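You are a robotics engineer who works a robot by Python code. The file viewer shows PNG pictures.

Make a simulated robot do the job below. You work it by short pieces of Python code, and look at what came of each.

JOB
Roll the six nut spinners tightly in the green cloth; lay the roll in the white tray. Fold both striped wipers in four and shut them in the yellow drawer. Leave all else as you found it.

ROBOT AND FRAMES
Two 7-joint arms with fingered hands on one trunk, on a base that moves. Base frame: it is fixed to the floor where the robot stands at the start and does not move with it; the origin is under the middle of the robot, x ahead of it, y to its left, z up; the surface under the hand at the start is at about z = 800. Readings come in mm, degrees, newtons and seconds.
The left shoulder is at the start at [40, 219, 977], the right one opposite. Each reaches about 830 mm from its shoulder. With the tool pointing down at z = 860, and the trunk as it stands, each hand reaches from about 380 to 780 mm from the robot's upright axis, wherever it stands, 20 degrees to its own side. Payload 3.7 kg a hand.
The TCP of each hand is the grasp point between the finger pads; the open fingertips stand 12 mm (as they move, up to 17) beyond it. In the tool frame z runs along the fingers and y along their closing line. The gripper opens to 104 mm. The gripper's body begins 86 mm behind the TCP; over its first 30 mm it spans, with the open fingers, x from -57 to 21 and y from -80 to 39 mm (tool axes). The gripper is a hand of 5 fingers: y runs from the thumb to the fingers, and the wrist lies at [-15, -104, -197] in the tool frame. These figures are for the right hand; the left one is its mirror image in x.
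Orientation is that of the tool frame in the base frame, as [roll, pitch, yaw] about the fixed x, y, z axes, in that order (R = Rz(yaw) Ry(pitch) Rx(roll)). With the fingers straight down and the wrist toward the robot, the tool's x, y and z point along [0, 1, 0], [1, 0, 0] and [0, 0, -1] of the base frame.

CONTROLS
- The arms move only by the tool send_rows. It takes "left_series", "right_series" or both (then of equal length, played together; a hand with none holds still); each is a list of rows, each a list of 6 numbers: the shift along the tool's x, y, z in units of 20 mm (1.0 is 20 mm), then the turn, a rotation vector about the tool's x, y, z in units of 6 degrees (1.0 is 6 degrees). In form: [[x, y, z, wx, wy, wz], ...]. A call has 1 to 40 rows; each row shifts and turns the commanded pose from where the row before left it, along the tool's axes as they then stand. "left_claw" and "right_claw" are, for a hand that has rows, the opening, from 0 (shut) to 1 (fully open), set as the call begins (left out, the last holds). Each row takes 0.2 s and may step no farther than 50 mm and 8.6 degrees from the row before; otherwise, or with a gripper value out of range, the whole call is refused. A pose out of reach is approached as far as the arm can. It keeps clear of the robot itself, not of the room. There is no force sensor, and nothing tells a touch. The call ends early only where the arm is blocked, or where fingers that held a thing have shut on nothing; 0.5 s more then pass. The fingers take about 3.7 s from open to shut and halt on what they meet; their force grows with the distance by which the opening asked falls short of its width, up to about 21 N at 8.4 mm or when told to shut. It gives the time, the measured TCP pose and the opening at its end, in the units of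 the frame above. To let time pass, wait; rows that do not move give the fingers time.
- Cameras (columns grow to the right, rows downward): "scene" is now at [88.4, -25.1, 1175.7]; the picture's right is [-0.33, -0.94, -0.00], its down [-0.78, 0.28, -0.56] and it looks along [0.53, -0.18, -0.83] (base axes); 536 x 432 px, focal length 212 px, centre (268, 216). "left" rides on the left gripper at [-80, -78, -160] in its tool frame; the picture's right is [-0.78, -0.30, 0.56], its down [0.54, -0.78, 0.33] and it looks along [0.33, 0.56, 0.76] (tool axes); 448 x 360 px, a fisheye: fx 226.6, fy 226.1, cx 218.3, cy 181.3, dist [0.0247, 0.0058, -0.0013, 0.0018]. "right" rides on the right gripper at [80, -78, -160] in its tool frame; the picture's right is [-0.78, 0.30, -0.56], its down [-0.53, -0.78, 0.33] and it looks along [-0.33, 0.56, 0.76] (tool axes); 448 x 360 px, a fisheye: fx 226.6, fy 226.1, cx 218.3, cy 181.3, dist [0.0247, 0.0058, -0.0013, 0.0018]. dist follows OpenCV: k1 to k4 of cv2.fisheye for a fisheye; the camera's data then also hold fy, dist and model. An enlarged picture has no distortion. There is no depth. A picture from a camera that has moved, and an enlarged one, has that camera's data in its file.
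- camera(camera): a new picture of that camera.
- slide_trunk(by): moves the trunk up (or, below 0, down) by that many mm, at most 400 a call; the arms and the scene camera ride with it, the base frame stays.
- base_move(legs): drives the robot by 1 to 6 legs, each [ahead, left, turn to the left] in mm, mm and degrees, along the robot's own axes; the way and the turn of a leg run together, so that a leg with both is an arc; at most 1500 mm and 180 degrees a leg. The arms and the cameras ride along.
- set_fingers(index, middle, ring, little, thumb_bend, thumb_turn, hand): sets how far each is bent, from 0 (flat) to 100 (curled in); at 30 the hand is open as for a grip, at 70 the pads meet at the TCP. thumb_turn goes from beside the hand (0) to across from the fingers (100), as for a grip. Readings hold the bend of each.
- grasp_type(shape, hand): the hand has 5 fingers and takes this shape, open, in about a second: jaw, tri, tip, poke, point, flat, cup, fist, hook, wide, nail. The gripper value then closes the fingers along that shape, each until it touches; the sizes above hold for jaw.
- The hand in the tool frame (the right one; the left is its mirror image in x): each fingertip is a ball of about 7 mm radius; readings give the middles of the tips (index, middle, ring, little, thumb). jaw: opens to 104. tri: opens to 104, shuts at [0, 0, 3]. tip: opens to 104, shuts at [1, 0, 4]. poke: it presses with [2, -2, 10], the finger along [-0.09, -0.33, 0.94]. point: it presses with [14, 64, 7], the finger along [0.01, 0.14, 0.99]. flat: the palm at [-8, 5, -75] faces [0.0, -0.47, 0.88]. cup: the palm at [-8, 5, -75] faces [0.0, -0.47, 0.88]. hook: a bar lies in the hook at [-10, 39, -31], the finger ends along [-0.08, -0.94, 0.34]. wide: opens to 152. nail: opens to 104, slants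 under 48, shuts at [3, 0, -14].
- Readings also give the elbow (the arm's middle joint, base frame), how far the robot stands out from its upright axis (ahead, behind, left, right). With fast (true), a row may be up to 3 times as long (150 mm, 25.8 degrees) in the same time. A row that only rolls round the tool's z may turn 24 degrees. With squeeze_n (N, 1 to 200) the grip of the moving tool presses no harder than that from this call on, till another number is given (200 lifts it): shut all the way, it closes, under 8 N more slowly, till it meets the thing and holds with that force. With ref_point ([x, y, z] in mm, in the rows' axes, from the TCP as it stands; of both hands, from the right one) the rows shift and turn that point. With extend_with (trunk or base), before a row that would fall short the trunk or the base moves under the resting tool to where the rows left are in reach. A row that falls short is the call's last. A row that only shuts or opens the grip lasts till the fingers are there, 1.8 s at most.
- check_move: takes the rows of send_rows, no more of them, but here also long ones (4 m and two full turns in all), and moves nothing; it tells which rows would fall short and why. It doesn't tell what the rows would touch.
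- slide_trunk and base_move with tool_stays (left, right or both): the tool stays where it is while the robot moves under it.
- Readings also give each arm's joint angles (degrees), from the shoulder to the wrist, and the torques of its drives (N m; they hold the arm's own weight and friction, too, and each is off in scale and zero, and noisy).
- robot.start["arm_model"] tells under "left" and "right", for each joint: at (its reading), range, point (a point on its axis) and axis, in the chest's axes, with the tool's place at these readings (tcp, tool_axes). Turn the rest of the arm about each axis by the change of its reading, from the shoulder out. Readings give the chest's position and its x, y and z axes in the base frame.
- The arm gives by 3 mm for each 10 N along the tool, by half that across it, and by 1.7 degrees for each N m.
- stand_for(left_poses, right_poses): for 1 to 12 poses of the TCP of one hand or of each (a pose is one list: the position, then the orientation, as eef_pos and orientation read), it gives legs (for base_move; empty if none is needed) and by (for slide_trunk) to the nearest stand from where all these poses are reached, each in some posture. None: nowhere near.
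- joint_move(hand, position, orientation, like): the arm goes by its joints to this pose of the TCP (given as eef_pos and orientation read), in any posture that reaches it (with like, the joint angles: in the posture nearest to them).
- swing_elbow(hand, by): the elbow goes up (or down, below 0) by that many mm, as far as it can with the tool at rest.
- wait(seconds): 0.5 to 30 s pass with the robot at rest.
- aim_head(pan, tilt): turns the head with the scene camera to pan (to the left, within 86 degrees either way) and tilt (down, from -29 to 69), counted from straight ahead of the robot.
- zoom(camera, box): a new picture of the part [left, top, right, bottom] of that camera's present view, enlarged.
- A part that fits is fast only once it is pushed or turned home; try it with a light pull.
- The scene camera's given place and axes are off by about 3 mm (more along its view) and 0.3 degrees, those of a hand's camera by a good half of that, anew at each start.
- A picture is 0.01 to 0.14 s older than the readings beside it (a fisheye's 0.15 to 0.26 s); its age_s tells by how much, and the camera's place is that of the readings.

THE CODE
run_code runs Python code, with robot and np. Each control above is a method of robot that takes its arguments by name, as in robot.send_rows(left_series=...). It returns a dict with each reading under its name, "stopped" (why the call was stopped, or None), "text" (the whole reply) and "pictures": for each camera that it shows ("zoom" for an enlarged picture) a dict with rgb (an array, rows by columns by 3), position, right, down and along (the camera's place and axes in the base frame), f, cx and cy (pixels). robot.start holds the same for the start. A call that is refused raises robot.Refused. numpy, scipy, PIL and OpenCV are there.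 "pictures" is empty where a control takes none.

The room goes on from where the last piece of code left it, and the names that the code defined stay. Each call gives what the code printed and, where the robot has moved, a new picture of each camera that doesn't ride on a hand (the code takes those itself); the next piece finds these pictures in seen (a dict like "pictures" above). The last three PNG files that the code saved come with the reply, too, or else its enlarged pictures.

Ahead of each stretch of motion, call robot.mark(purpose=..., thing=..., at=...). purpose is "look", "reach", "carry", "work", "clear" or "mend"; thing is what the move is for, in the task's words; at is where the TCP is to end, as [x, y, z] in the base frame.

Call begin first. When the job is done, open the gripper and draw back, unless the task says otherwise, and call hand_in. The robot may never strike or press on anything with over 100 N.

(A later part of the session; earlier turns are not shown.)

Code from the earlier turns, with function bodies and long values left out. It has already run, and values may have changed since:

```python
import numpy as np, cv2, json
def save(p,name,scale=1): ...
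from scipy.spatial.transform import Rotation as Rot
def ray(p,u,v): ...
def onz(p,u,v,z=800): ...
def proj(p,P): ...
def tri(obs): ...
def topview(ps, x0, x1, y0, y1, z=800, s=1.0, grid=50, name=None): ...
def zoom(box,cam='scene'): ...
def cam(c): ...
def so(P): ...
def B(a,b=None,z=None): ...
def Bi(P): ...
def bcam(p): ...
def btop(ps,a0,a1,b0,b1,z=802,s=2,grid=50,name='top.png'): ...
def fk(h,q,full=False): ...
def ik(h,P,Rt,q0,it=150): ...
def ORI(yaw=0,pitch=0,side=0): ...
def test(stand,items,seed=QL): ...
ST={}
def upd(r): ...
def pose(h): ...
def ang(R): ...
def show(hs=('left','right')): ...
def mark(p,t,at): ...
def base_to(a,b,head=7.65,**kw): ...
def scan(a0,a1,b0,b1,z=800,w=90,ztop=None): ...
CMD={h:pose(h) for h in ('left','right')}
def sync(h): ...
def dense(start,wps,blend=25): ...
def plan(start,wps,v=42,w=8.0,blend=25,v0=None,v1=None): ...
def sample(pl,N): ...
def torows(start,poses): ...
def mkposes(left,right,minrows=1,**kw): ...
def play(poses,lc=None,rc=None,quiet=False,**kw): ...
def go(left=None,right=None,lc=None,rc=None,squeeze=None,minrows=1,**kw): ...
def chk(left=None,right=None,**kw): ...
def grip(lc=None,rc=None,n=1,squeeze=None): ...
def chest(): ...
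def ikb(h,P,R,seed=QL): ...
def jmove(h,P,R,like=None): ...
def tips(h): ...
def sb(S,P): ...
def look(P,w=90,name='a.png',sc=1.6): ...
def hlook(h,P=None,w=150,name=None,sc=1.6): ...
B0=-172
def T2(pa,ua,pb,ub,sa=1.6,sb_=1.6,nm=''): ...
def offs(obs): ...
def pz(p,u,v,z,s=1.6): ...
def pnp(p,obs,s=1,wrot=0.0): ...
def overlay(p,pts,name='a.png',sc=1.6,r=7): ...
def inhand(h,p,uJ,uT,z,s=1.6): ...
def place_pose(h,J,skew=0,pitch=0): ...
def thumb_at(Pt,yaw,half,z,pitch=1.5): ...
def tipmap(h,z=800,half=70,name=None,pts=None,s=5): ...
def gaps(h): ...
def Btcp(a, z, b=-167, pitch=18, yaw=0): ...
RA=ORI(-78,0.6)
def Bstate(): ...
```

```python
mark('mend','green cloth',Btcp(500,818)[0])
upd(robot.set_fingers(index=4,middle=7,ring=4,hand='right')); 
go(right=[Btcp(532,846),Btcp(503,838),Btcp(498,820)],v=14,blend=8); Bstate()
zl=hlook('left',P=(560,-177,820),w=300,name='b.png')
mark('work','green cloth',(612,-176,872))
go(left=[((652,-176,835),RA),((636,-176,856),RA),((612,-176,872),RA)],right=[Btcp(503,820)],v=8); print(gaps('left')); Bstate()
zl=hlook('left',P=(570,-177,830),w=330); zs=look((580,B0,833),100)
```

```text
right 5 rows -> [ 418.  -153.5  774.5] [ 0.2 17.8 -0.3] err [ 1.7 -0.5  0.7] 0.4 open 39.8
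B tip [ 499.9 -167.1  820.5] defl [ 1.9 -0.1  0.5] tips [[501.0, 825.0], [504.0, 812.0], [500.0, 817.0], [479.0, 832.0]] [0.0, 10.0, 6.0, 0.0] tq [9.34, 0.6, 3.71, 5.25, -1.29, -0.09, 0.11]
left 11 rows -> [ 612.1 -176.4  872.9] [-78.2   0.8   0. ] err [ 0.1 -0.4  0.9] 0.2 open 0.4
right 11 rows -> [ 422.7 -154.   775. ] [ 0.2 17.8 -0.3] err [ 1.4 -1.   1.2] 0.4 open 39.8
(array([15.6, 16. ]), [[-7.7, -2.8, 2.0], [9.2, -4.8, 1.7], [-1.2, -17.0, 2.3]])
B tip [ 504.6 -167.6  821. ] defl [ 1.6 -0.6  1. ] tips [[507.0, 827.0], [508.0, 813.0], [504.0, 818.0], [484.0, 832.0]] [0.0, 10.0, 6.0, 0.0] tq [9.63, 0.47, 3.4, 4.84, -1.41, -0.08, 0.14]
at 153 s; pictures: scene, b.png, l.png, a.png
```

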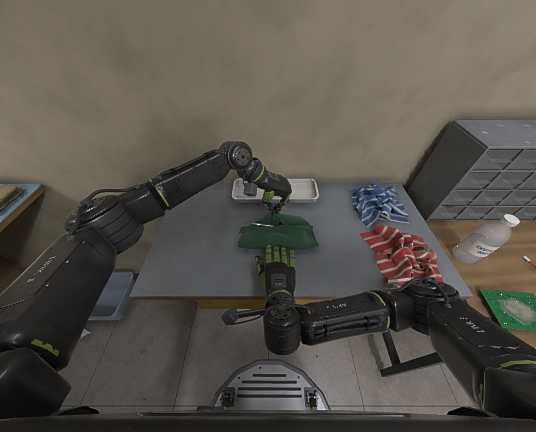

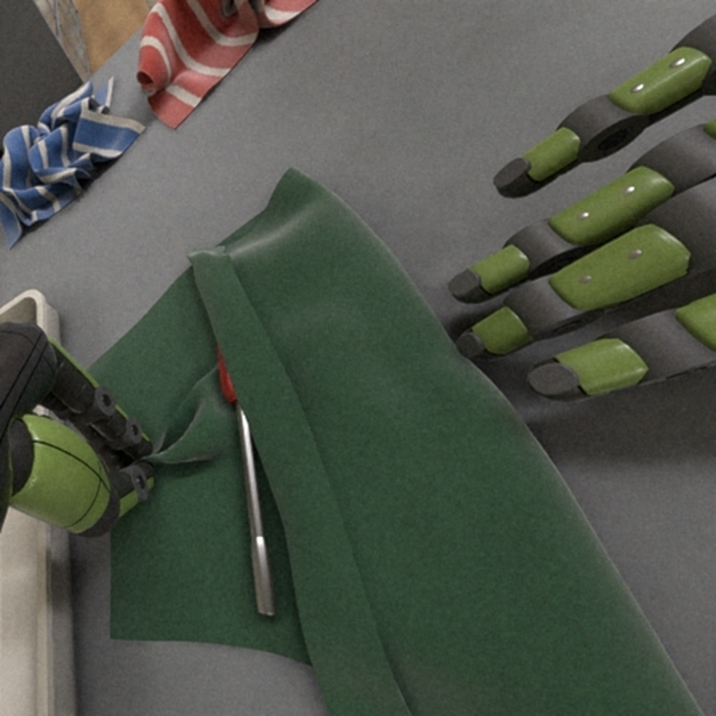

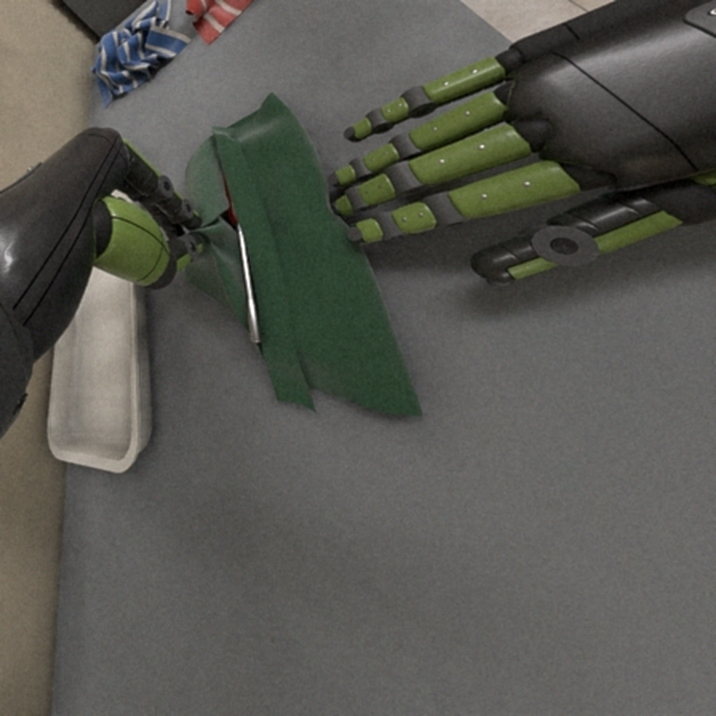

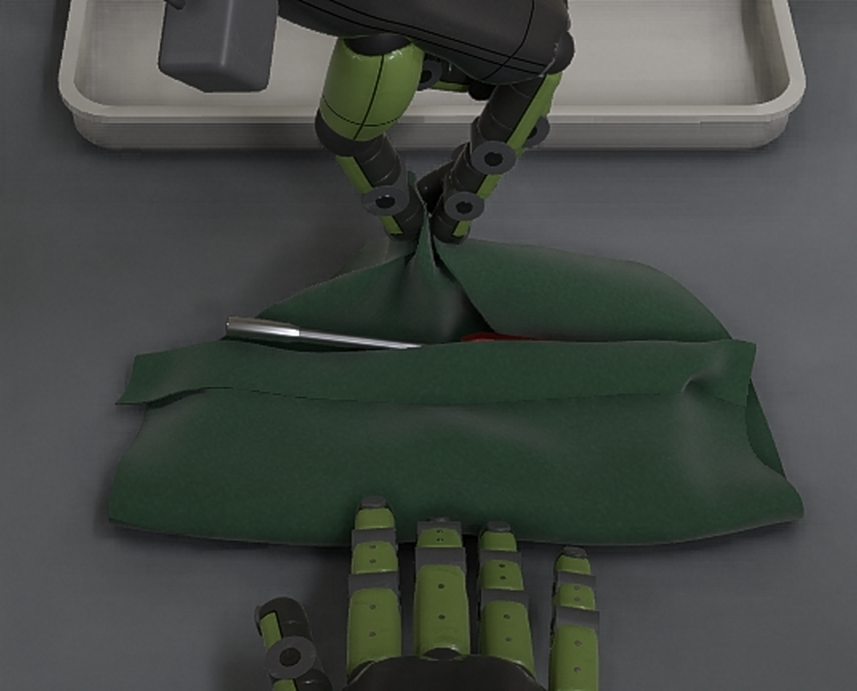

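```python
mark('mend','green cloth',(661,-176,810))
go(left=[((640,-176,856),RA),((657,-176,832),RA),((662,-176,812),RA)],v=9); print(gaps('left'))
zl=hlook('left',P=(600,-177,820),w=330); zs=look((590,B0,823),100)
```

```text
left 10 rows -> [ 662.2 -176.7  813. ] [-78.1   0.7  -0.1] err [ 0.2 -0.7  1. ] 0.2 open 0.4
(array([15.6, 16. ]), [[-7.7, -2.8, 2.0], [9.2, -4.8, 1.7], [-1.2, -17.0, 2.3]])
at 155 s; pictures: scene, l.png, a.png
```

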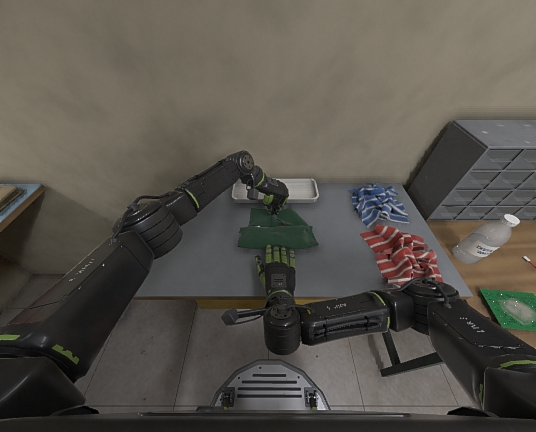

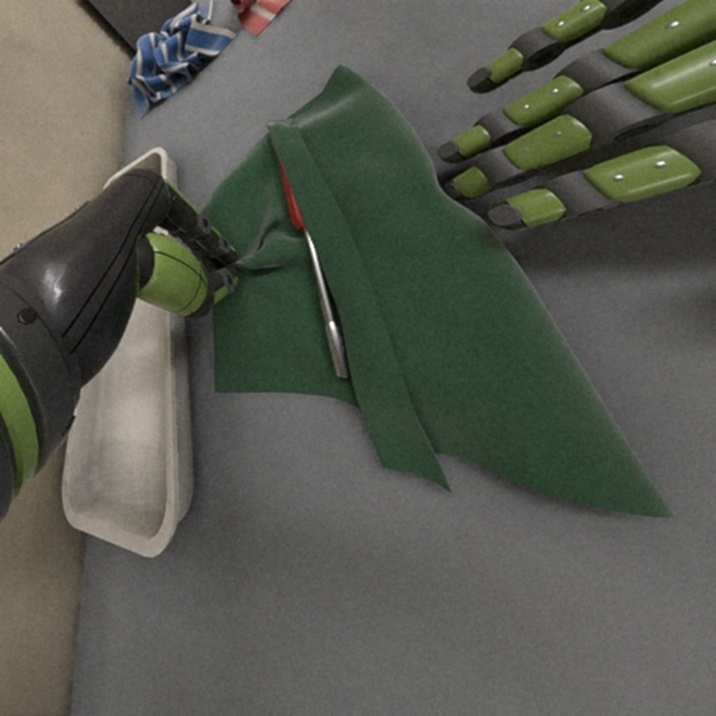

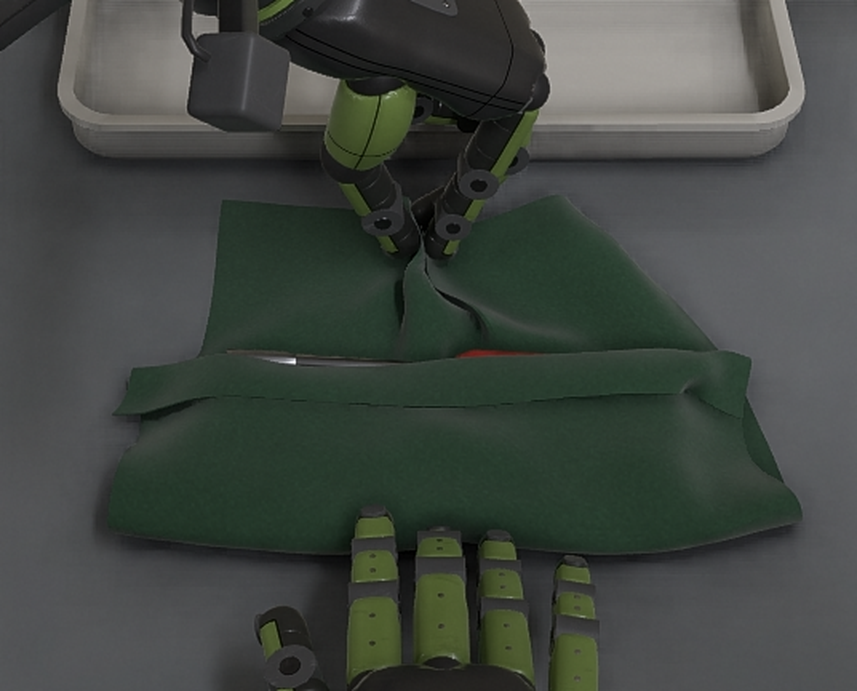

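```python
mark('mend','green cloth',(660,-175,807))
go(left=[((660,-174,807),RA)],v=6)
go(left=[((660,-170,807),RA)],lc=82,minrows=14); print(gaps('left'))
mark('reach','green cloth',(560,-110,880))
go(left=[((655,-165,850),RA),((600,-110,885),ORI(-40,0))],right=[Btcp(490,870,-200,10,8)],v0=10,v=30)
btop(scan(480,720,-320,-40),480,730,-330,-30,z=812,s=3,grid=20,name='b.png')
zl=hlook('left',P=(570,-177,820),w=330); zs=look((590,B0,823),100)
```

```text
left 1 rows -> [ 660.4 -175.5  810. ] [-78.1   0.7  -0.1] err [ 0.4 -1.5  3. ] 0.2 open 0.4
left 14 rows -> [ 660.7 -172.3  810.2] [-78.1   0.7  -0.1] err [ 0.7 -2.3  3.2] 0.2 open 74.9
(array([91.4, 91.3]), [[-9.2, 44.8, 3.8], [8.0, 44.7, 3.3], [-0.2, -46.2, 3.2]])
left 7 rows -> [ 600.3 -109.6  885.7] [-39.9  -0.1  -0.2] err [0.3 0.4 0.7] 0.3 open 81.1
right 7 rows -> [ 402.9 -198.8  836.9] [ 7.9 10.1  0. ] err [ 1.4 -0.5  1.3] 0.1 open 39.8
at 162 s; pictures: scene, b.png, l.png, a.png
```

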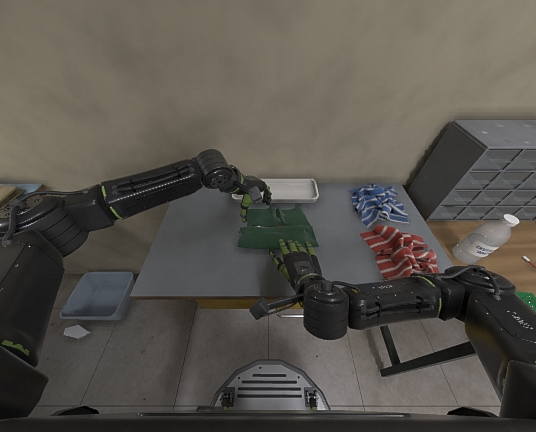

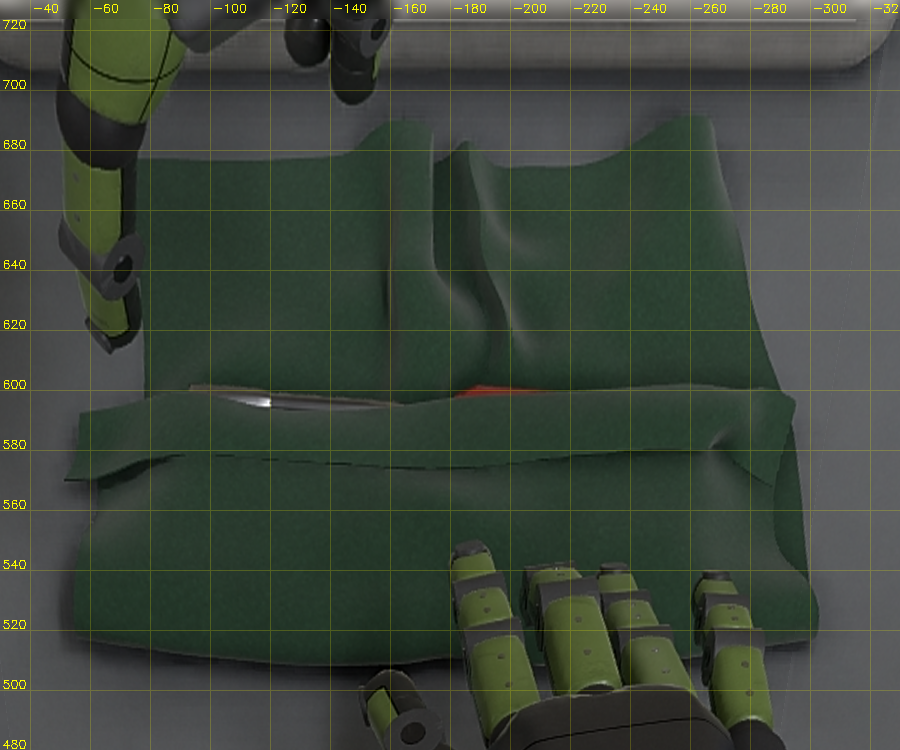

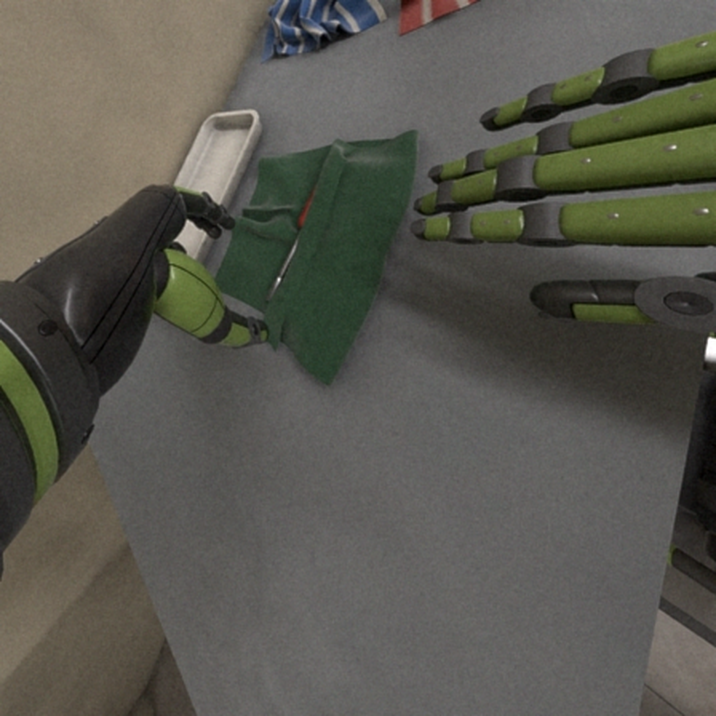

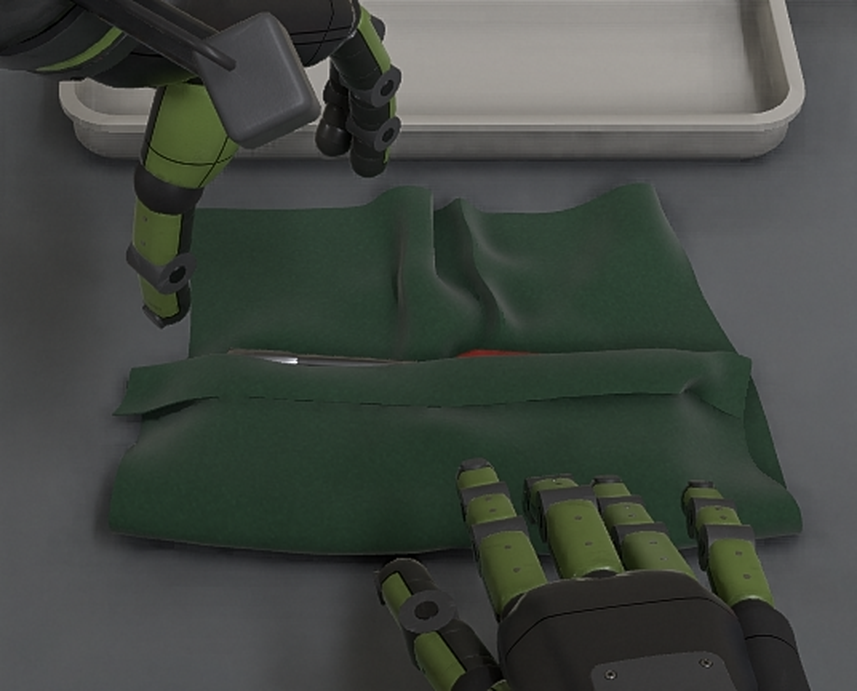

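```python
zl=hlook('left',P=(660,-230,810),w=75); zs=look((660,-240,810),45); zr=hlook('right',P=(650,-230,810),w=110)
```

```text
at 162 s; pictures: l.png, a.png, r.png
```

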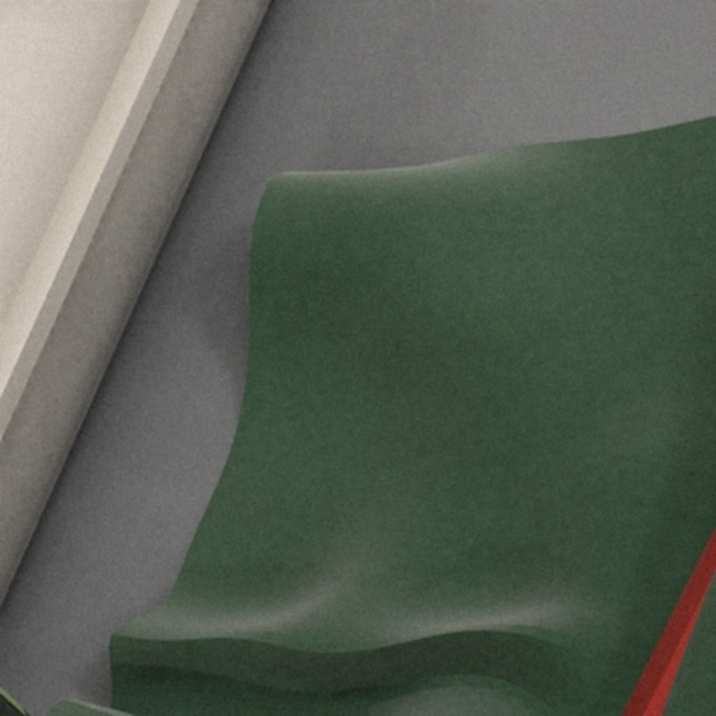

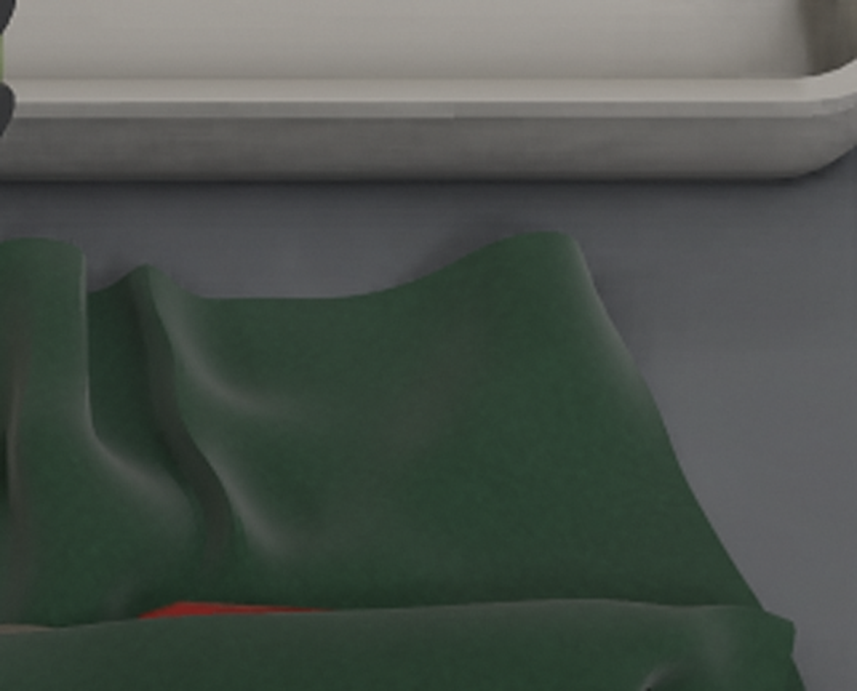

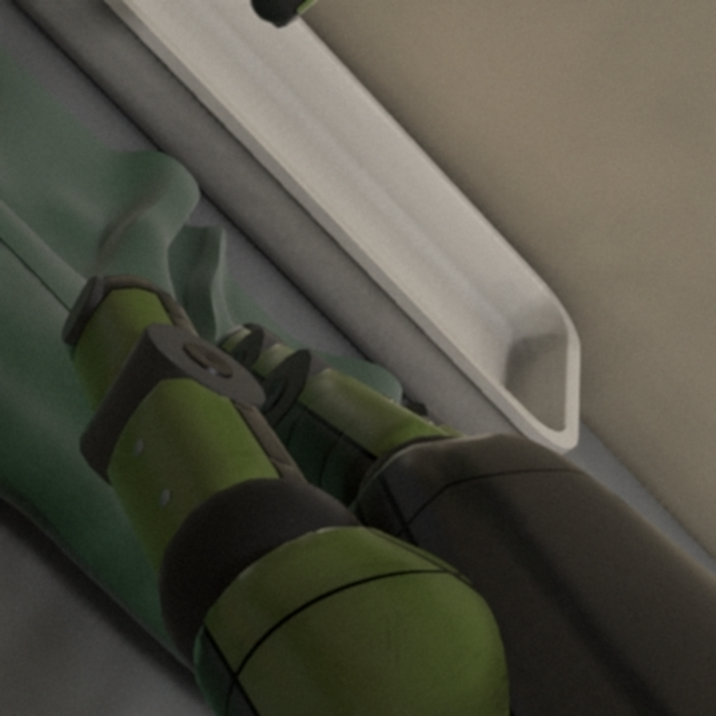

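```python
mark('mend','green cloth',(668,-255,812))
go(right=[((470,-260,885),ORI(20,4))],v=40)
upd(robot.grasp_type(shape='tri',hand='right'))
RR=ORI(80,0.3); PR=np.array([668,-253,811.0])
RL=ORI(-60,-14); PL=np.array([655,-98,809.5])-RL@np.array([0,15,4.])
wr=[((640,-255,875),ORI(72,0)),(PR+[0,0,22],RR)]
wl=[(PL+[-10,10,45],RL),(PL+[0,0,14],RL)]
r=chk(left=wl,right=wr,v1=8)
if 'every row' in r['text']:
    go(left=wl,right=wr,lc=16,rc=46,v1=8,squeeze=16); show()
    tipmap('right',806); zs=look((650,-190,813),100)
```

```text
right 3 rows -> [ 471.7 -260.7  887.1] [20.2  4.1 -0.3] err [ 1.7 -0.7  2.1] 0.4 open 39.8
10 rows: every row is in reach
left fingertips at the last pose, as now bent (base frame): [[676.0, -41.0, 816.0], [689.0, -31.0, 816.0], [679.0, 11.0, 887.0], [688.0, 17.0, 894.0], [625.0, 39.0, 841.0]]
right fingertips at the last pose, as now bent (base frame): [[690.0, -101.0, 832.0], [708.0, -102.0, 830.0], [721.0, -170.0, 886.0], [734.0, -172.0, 891.0], [686.0, -213.0, 830.0]]
left 10 rows -> [649.3 -86.7 832.1] [-59.9 -13.9  -0.3] err [ 1.1 -0.5  1.1] 0.4 open 16.0
right 10 rows -> [ 669.6 -253.1  834.6] [80.1  0.3  0.2] err [ 1.6 -0.1  1.6] 0.2 open 46.4
left [649.3 -86.7 832.1] [-59.9 -13.9  -0.3] open 16.0 tri q [ 76.  16. -82.  57.  85. -64. -22.] elb [ 396.  141. 1076.]
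right [ 669.6 -253.1  834.6] [80.1  0.3  0.2] open 46.4 tri q [ 72.  20. -71.  44. 103. -68. -65.] elb [ 387. -455. 1059.]
t 166.3 base [  57.3 -149.5] 7.5 chest z 1146.2
at 166 s; pictures: scene, _t.png, r.png, a.png
```

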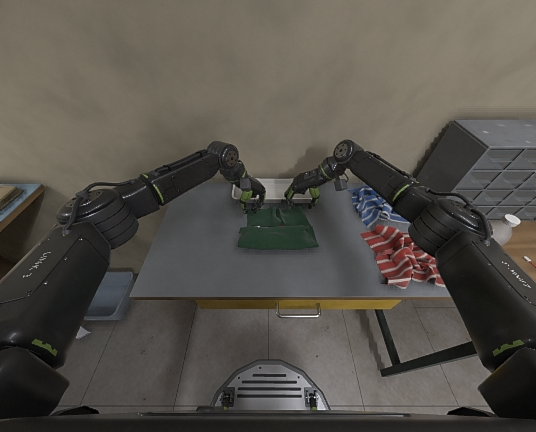

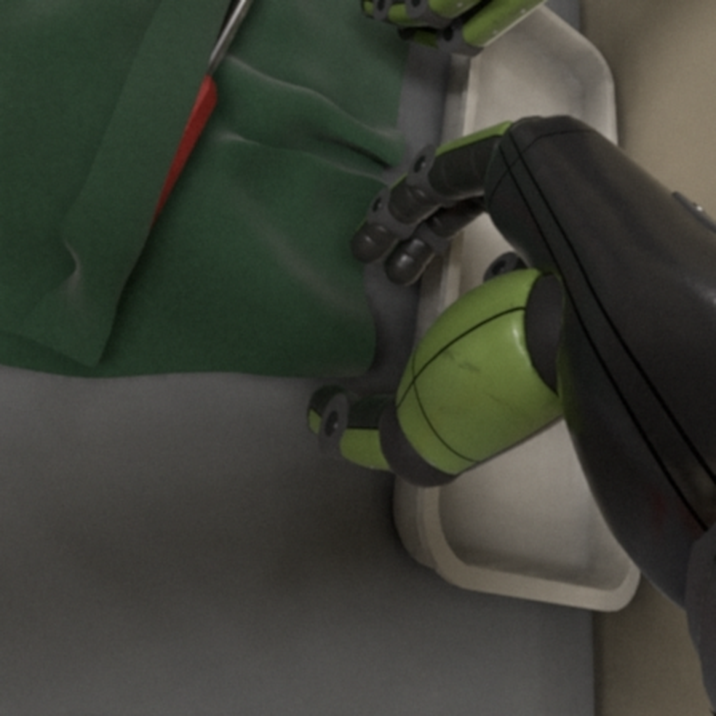

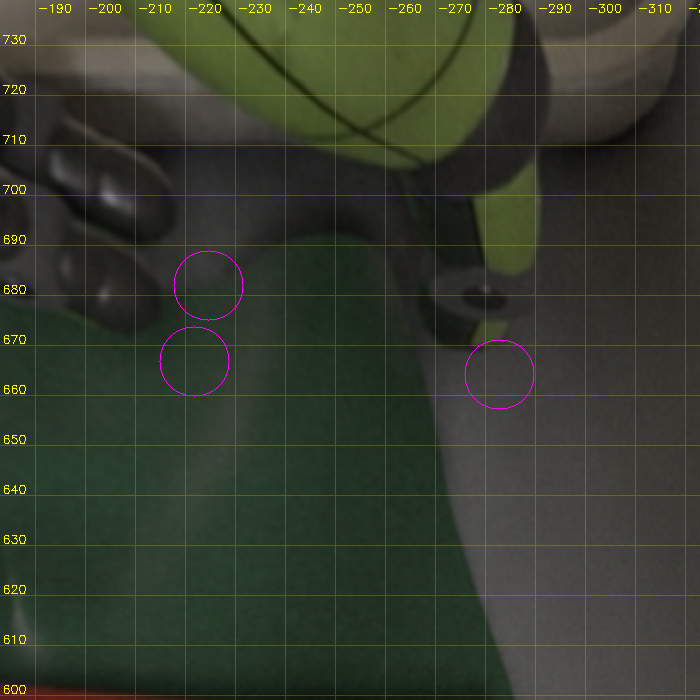

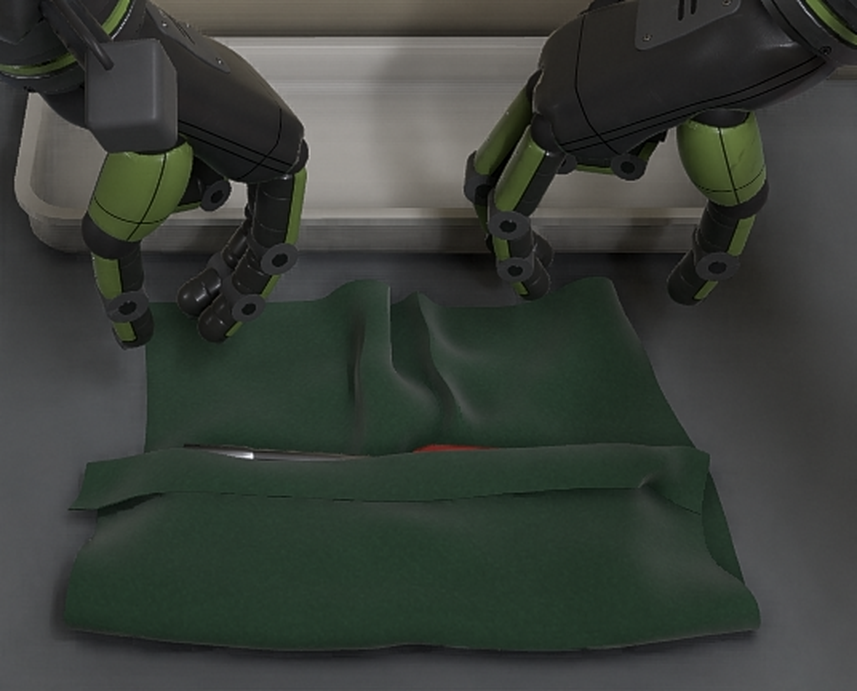

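```python
mark('mend','green cloth',PR)
PL2=PL+[0,0,-4.5]; PR=np.array([667,-251,809.5])
go(left=[(PL2,RL)],right=[(PR,RR)],v=7); print(tips('left')[[0,1,4]],tips('right')[[0,1,4]])
grip(rc=0,squeeze=16); print(gaps('right'))
zr=hlook('right',w=120); zs=look((650,-190,813),100)
```

```text
left 4 rows -> [649.  -86.8 813.8] [-59.9 -13.9  -0.3] err [ 0.8 -0.5  1.3] 0.4 open 16.0
right 4 rows -> [ 668.2 -251.1  810.8] [80.   0.3  0.1] err [ 1.2 -0.1  1.3] 0.1 open 46.4
[[ 649.33219723 -102.71535841  805.6515987 ]
 [ 663.61502743  -94.44474407  806.4868831 ]
 [ 641.32906758  -72.92715781  813.49398486]] [[ 665.45956903 -219.92646068  807.67231329]
 [ 682.23281551 -223.27239118  807.14038141]
 [ 662.78718473 -280.88441248  808.0417392 ]]
right 1 rows -> [ 668.6 -251.4  812.1] [80.   0.3  0.1] err [ 1.6 -0.4  2.6] 0.1 open 0.0
(array([13.8, 13.3]), [[8.8, 0.7, 4.6], [-6.2, 2.2, 4.9], [-0.2, -9.7, 4.2]])
at 172 s; pictures: scene, r.png, a.png
```

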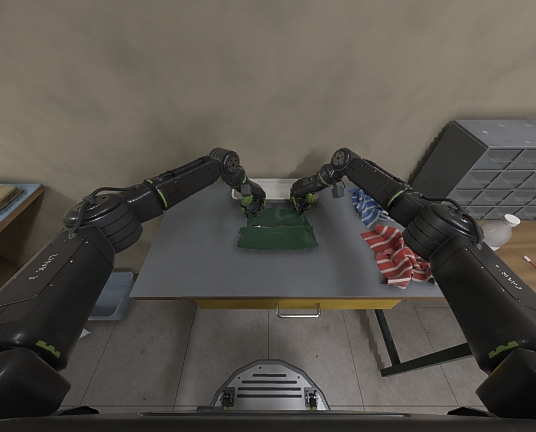

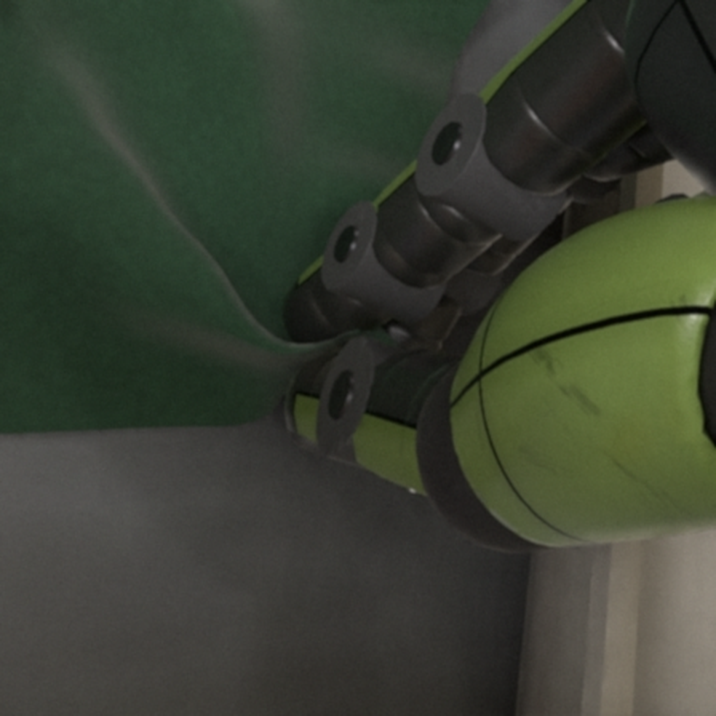

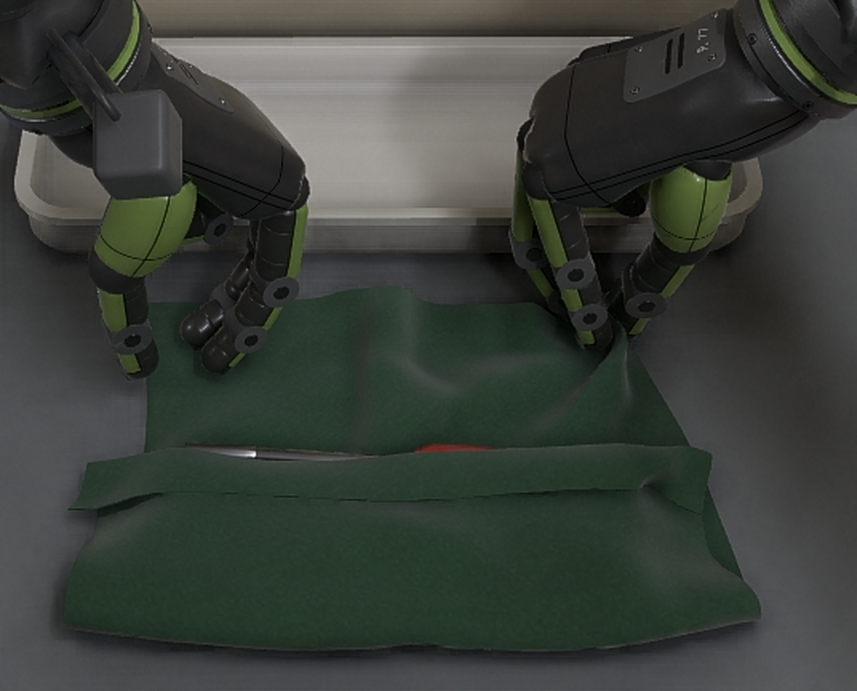

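```python
mark('mend','green cloth',(660,-270,830))
go(left=[(PL2+[-3,10,0],RL)],right=[((664,-258,822),RR),((660,-268,826),RR)],v=6); print(gaps('right'))
mark('clear','green cloth',(600,-270,880))
grip(rc=34)
upd(robot.grasp_type(shape='tri',hand='right')) if 0 else None
go(left=[(PL2+[-6,10,40],RL),((575,-105,885),ORI(-20,0))],right=[((655,-272,865),RR),((575,-245,885),ORI(20,0))],v0=12,lc=104,rc=104)
btop(scan(480,720,-320,-40),480,730,-330,-30,z=812,s=3,grid=20,name='b.png')
zl=hlook('left',P=(600,-177,820),w=330); zs=look((590,B0,823),100)
```

```text
left 5 rows -> [645.8 -76.7 813.9] [-59.9 -13.8  -0.3] err [ 0.6 -0.4  1.4] 0.4 open 15.6
right 5 rows -> [ 660.7 -268.   827. ] [80.   0.3  0.2] err [ 0.7 -0.   1. ] 0.2 open 0.0
(array([13.8, 14.4]), [[8.8, 0.7, 4.6], [-6.2, 3.4, 4.5], [-0.2, -9.7, 4.2]])
right 1 rows -> [ 661.  -268.4  827.4] [80.   0.3  0.2] err [ 1.  -0.4  1.4] 0.2 open 34.3
left 10 rows -> [ 575.3 -105.3  886.3] [-19.9   0.2  -0.1] err [ 0.3 -0.3  1.3] 0.2 open 101.0
right 10 rows -> [ 575.5 -244.9  886.2] [19.8 -0.1 -0.4] err [0.5 0.1 1.2] 0.4 open 102.6
at 177 s; pictures: scene, b.png, l.png, a.png
```

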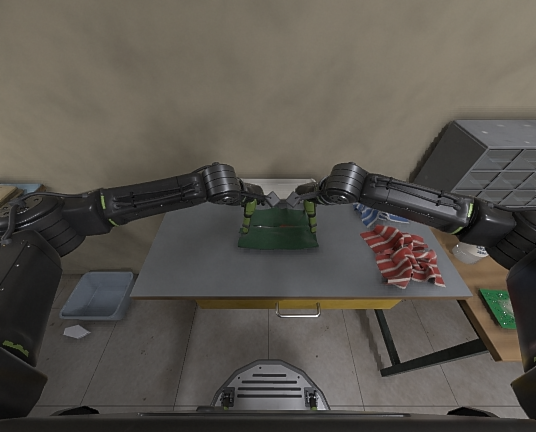

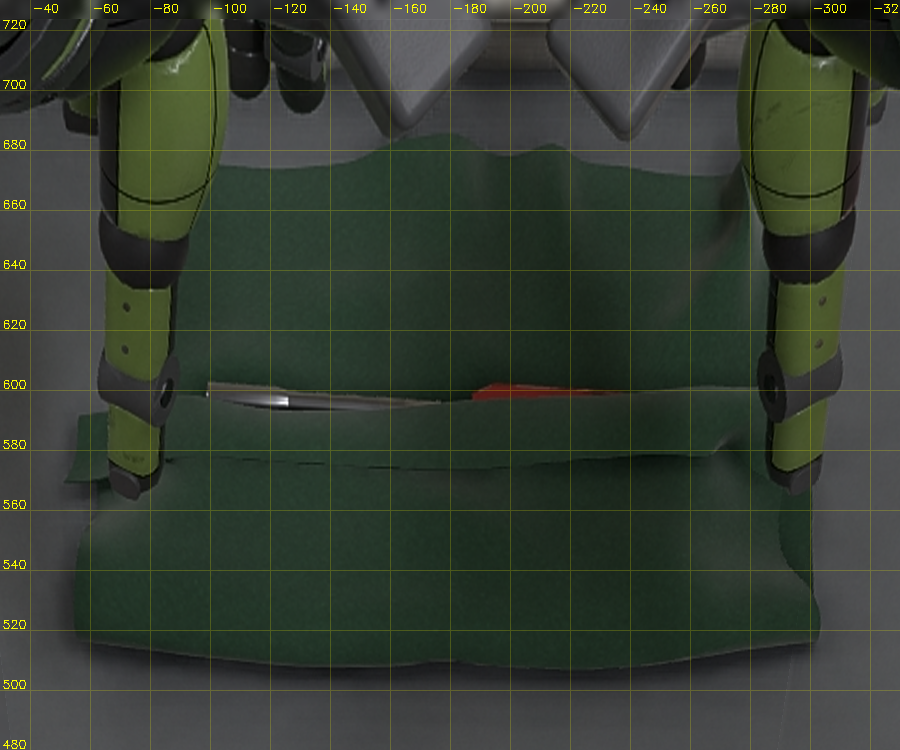

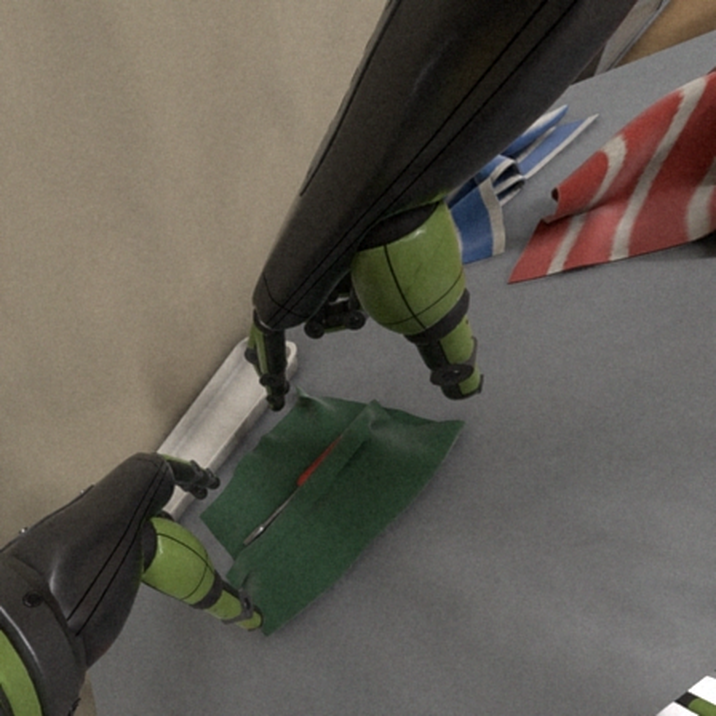

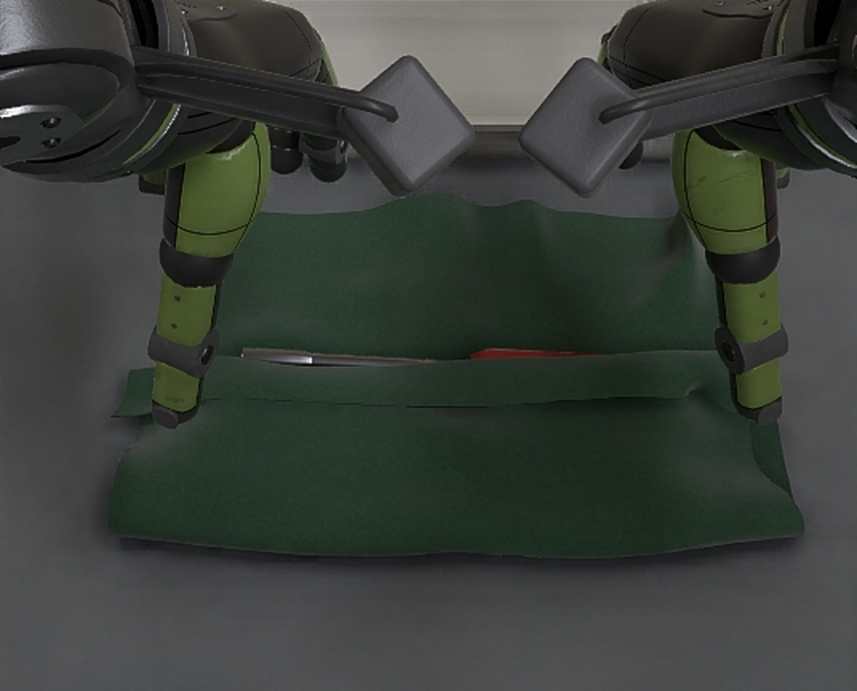

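```python
def RH(h,p=0,yaw=7,side=16):
    s=1 if h=='right' else -1
    return Rot.from_euler('y',-p,degrees=True).as_matrix()@ORI(s*yaw,0,s*side)
print(RH('left')[:,2],RH('right')[:,2])
BL,BR=-121,-226
wl=[((560,BL,850),RH('left')),((558,BL,815),RH('left'))]; wr=[((560,BR,850),RH('right')),((558,BR,816),RH('right'))]
r=chk(left=wl,right=wr,v1=7)
if 'every row' in r['text']:
    mark('reach','nut spinners in the green cloth',(558,BL,815))
    go(left=wl,right=wr,v1=7); show()
    print(tips('left')[[0,1,4]],tips('right')[[0,1,4]])
    zl=hlook('left',P=(560,-150,820),w=260); zr=hlook('right',P=(560,-200,820),w=260); zs=look((570,B0,823),100)
```

```text
[-0.03359174 -0.2735828  -0.9612617 ] [-0.03359174  0.2735828  -0.9612617 ]
5 rows: every row is in reach
left fingertips at the last pose, as now bent (base frame): [[629.0, -54.0, 815.0], [629.0, -37.0, 809.0], [563.0, -6.0, 862.0], [561.0, 7.0, 865.0], [511.0, -47.0, 814.0]]
right fingertips at the last pose, as now bent (base frame): [[637.0, -127.0, 817.0], [643.0, -143.0, 811.0], [586.0, -190.0, 863.0], [589.0, -202.0, 867.0], [526.0, -165.0, 815.0]]
left 5 rows -> [ 558.7 -121.2  815.4] [ -7.1  -0.  -15.9] err [ 0.7 -0.2  0.4] 0.2 open 101.0
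right 5 rows -> [ 558.5 -226.7  816.8] [ 7.  -0.1 15.7] err [ 0.5 -0.7  0.8] 0.3 open 102.6
left [ 558.7 -121.2  815.4] [ -7.1  -0.  -15.9] open 101.0 tri q [ 64.  33. -84. 104.  36. -59.  78.] elb [ 344.  228. 1027.]
right [ 558.5 -226.7  816.8] [ 7.  -0.1 15.7] open 102.6 tri q [ 61.  41. -80. 106.  39. -57.  72.] elb [ 317. -561. 1029.]
t 178.2 base [  57.4 -149.5] 7.5 chest z 1146.4
[[ 616.52820078 -138.555204    815.46070289]
 [ 618.20746167 -121.1514307   808.92244945]
 [ 500.41005168 -113.771038    813.82040843]] [[ 614.71637339 -211.88723044  815.79053213]
 [ 618.04411453 -226.8102738   810.0565182 ]
 [ 498.734572   -233.11534419  814.96051136]]
at 178 s; pictures: scene, l.png, r.png, a.png
```

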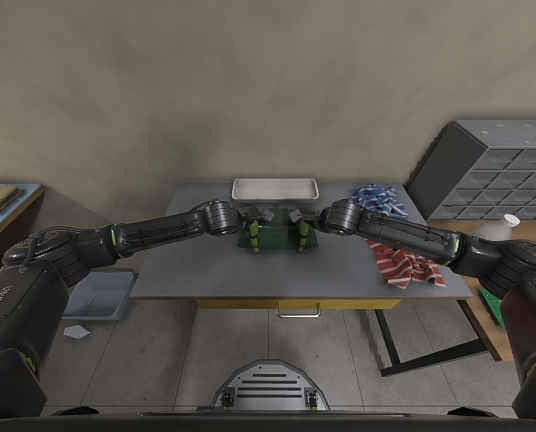

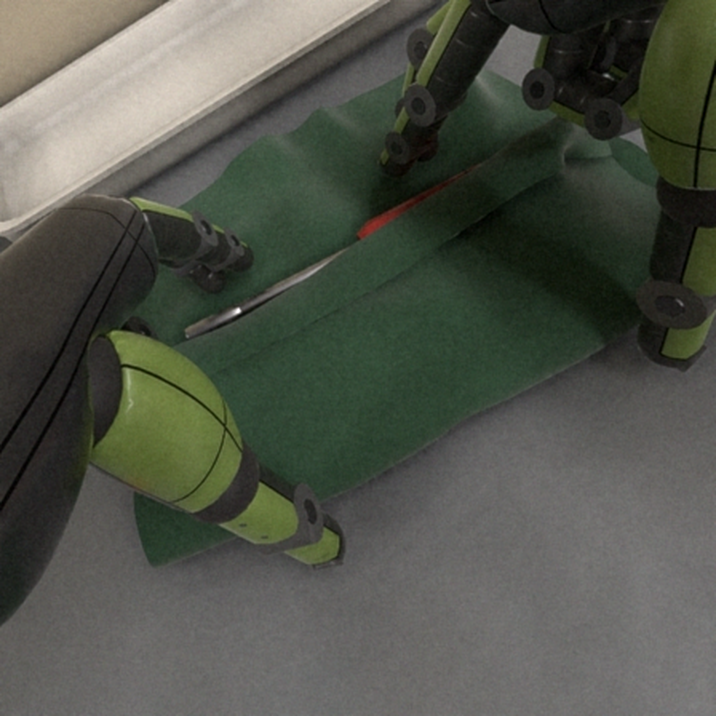

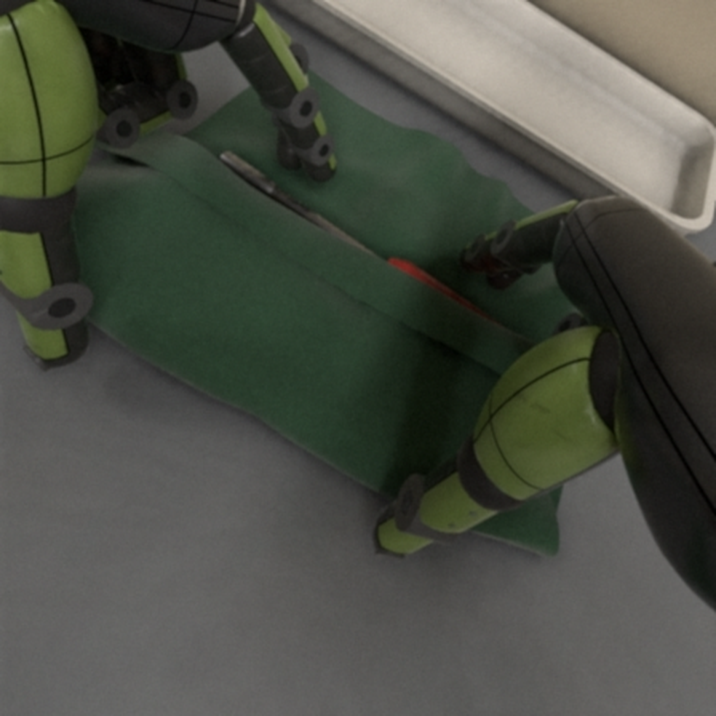

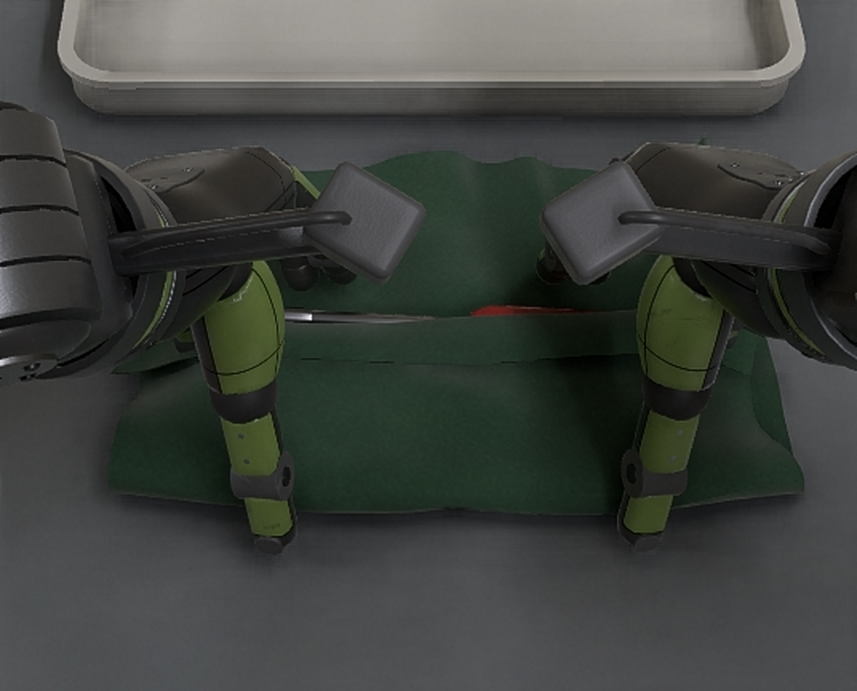

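```python
def both(a,z,p=0,dz=1,**kw):
    return go(left=[((a,BL,z),RH('left',p))],right=[((a,BR,z+dz),RH('right',p))],**kw)
def views(P=(545,-177,825),w=240):
    global zl,zr,zs
    zl=hlook('left',P=(P[0],P[1]+25,P[2]),w=w); zr=hlook('right',P=(P[0],P[1]-25,P[2]),w=w); zs=look((P[0]+15,B0,P[2]),100)
def tp(): 
    for h in('left','right'): print(h,ST[h+'_opening'],np.round(tips(h)[[0,1,4]][:,[0,2]],1).tolist())
mark('work','nut spinners in the green cloth',(543,BL,815))
both(543,815.5,lc=70,rc=70,squeeze=12,minrows=6); tp(); views()
```

```text
left 6 rows -> [ 543.4 -121.3  817.4] [ -7.1   0.1 -15.9] err [ 0.4 -0.3  1.9] 0.2 open 60.5
right 6 rows -> [ 542.8 -226.3  818.3] [ 7.  -0.1 15.8] err [-0.2 -0.3  1.8] 0.2 open 72.5
left 60.5 [[573.9, 816.0], [584.5, 810.9], [506.9, 814.8]]
right 72.5 [[584.9, 817.1], [586.4, 812.2], [501.8, 814.7]]
at 181 s; pictures: scene, l.png, r.png, a.png
```

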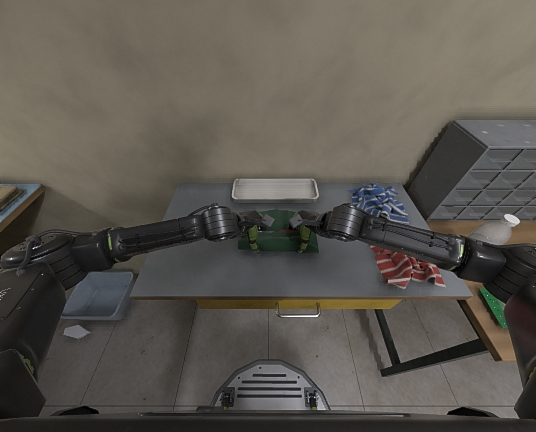

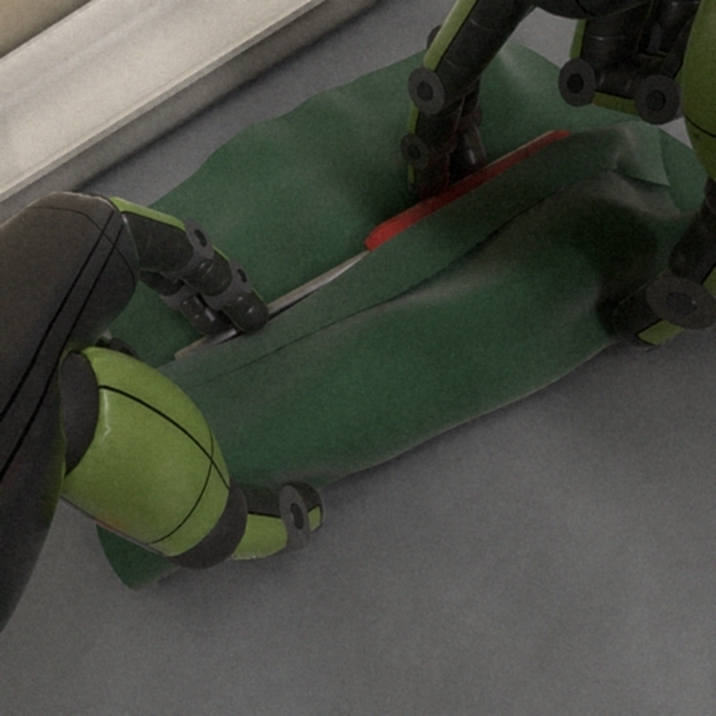

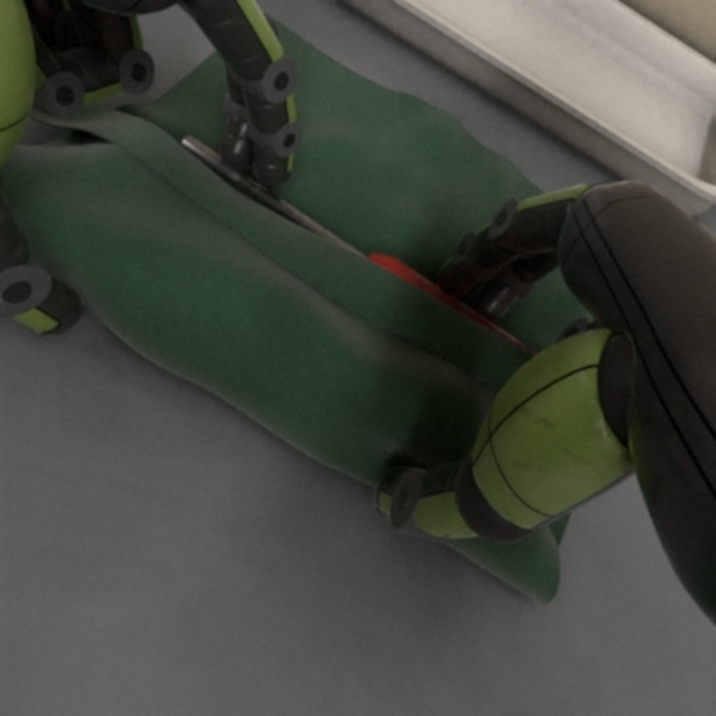

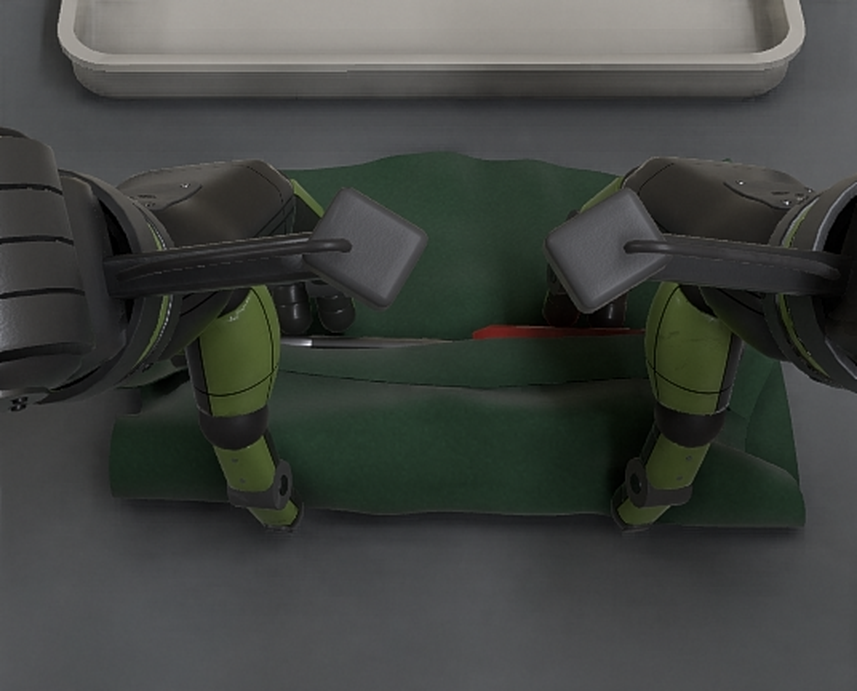

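```python
mark('work','nut spinners in the green cloth',(532,BL,815))
both(532,815,lc=42,rc=42,squeeze=12,minrows=6); tp(); views()
```

```text
left 6 rows -> [ 532.6 -121.5  818. ] [ -7.3   0.2 -16.1] err [ 0.6 -0.5  3. ] 0.4 open 42.9
right 6 rows -> [ 534.2 -226.9  821.3] [ 6.8  0.1 15.8] err [ 2.2 -0.9  5.3] 0.3 open 39.0
left 42.9 [[556.6, 816.9], [567.1, 811.9], [506.7, 815.2]]
right 39.0 [[561.7, 819.7], [562.3, 814.7], [511.1, 819.7]]
at 183 s; pictures: scene, l.png, r.png, a.png
```

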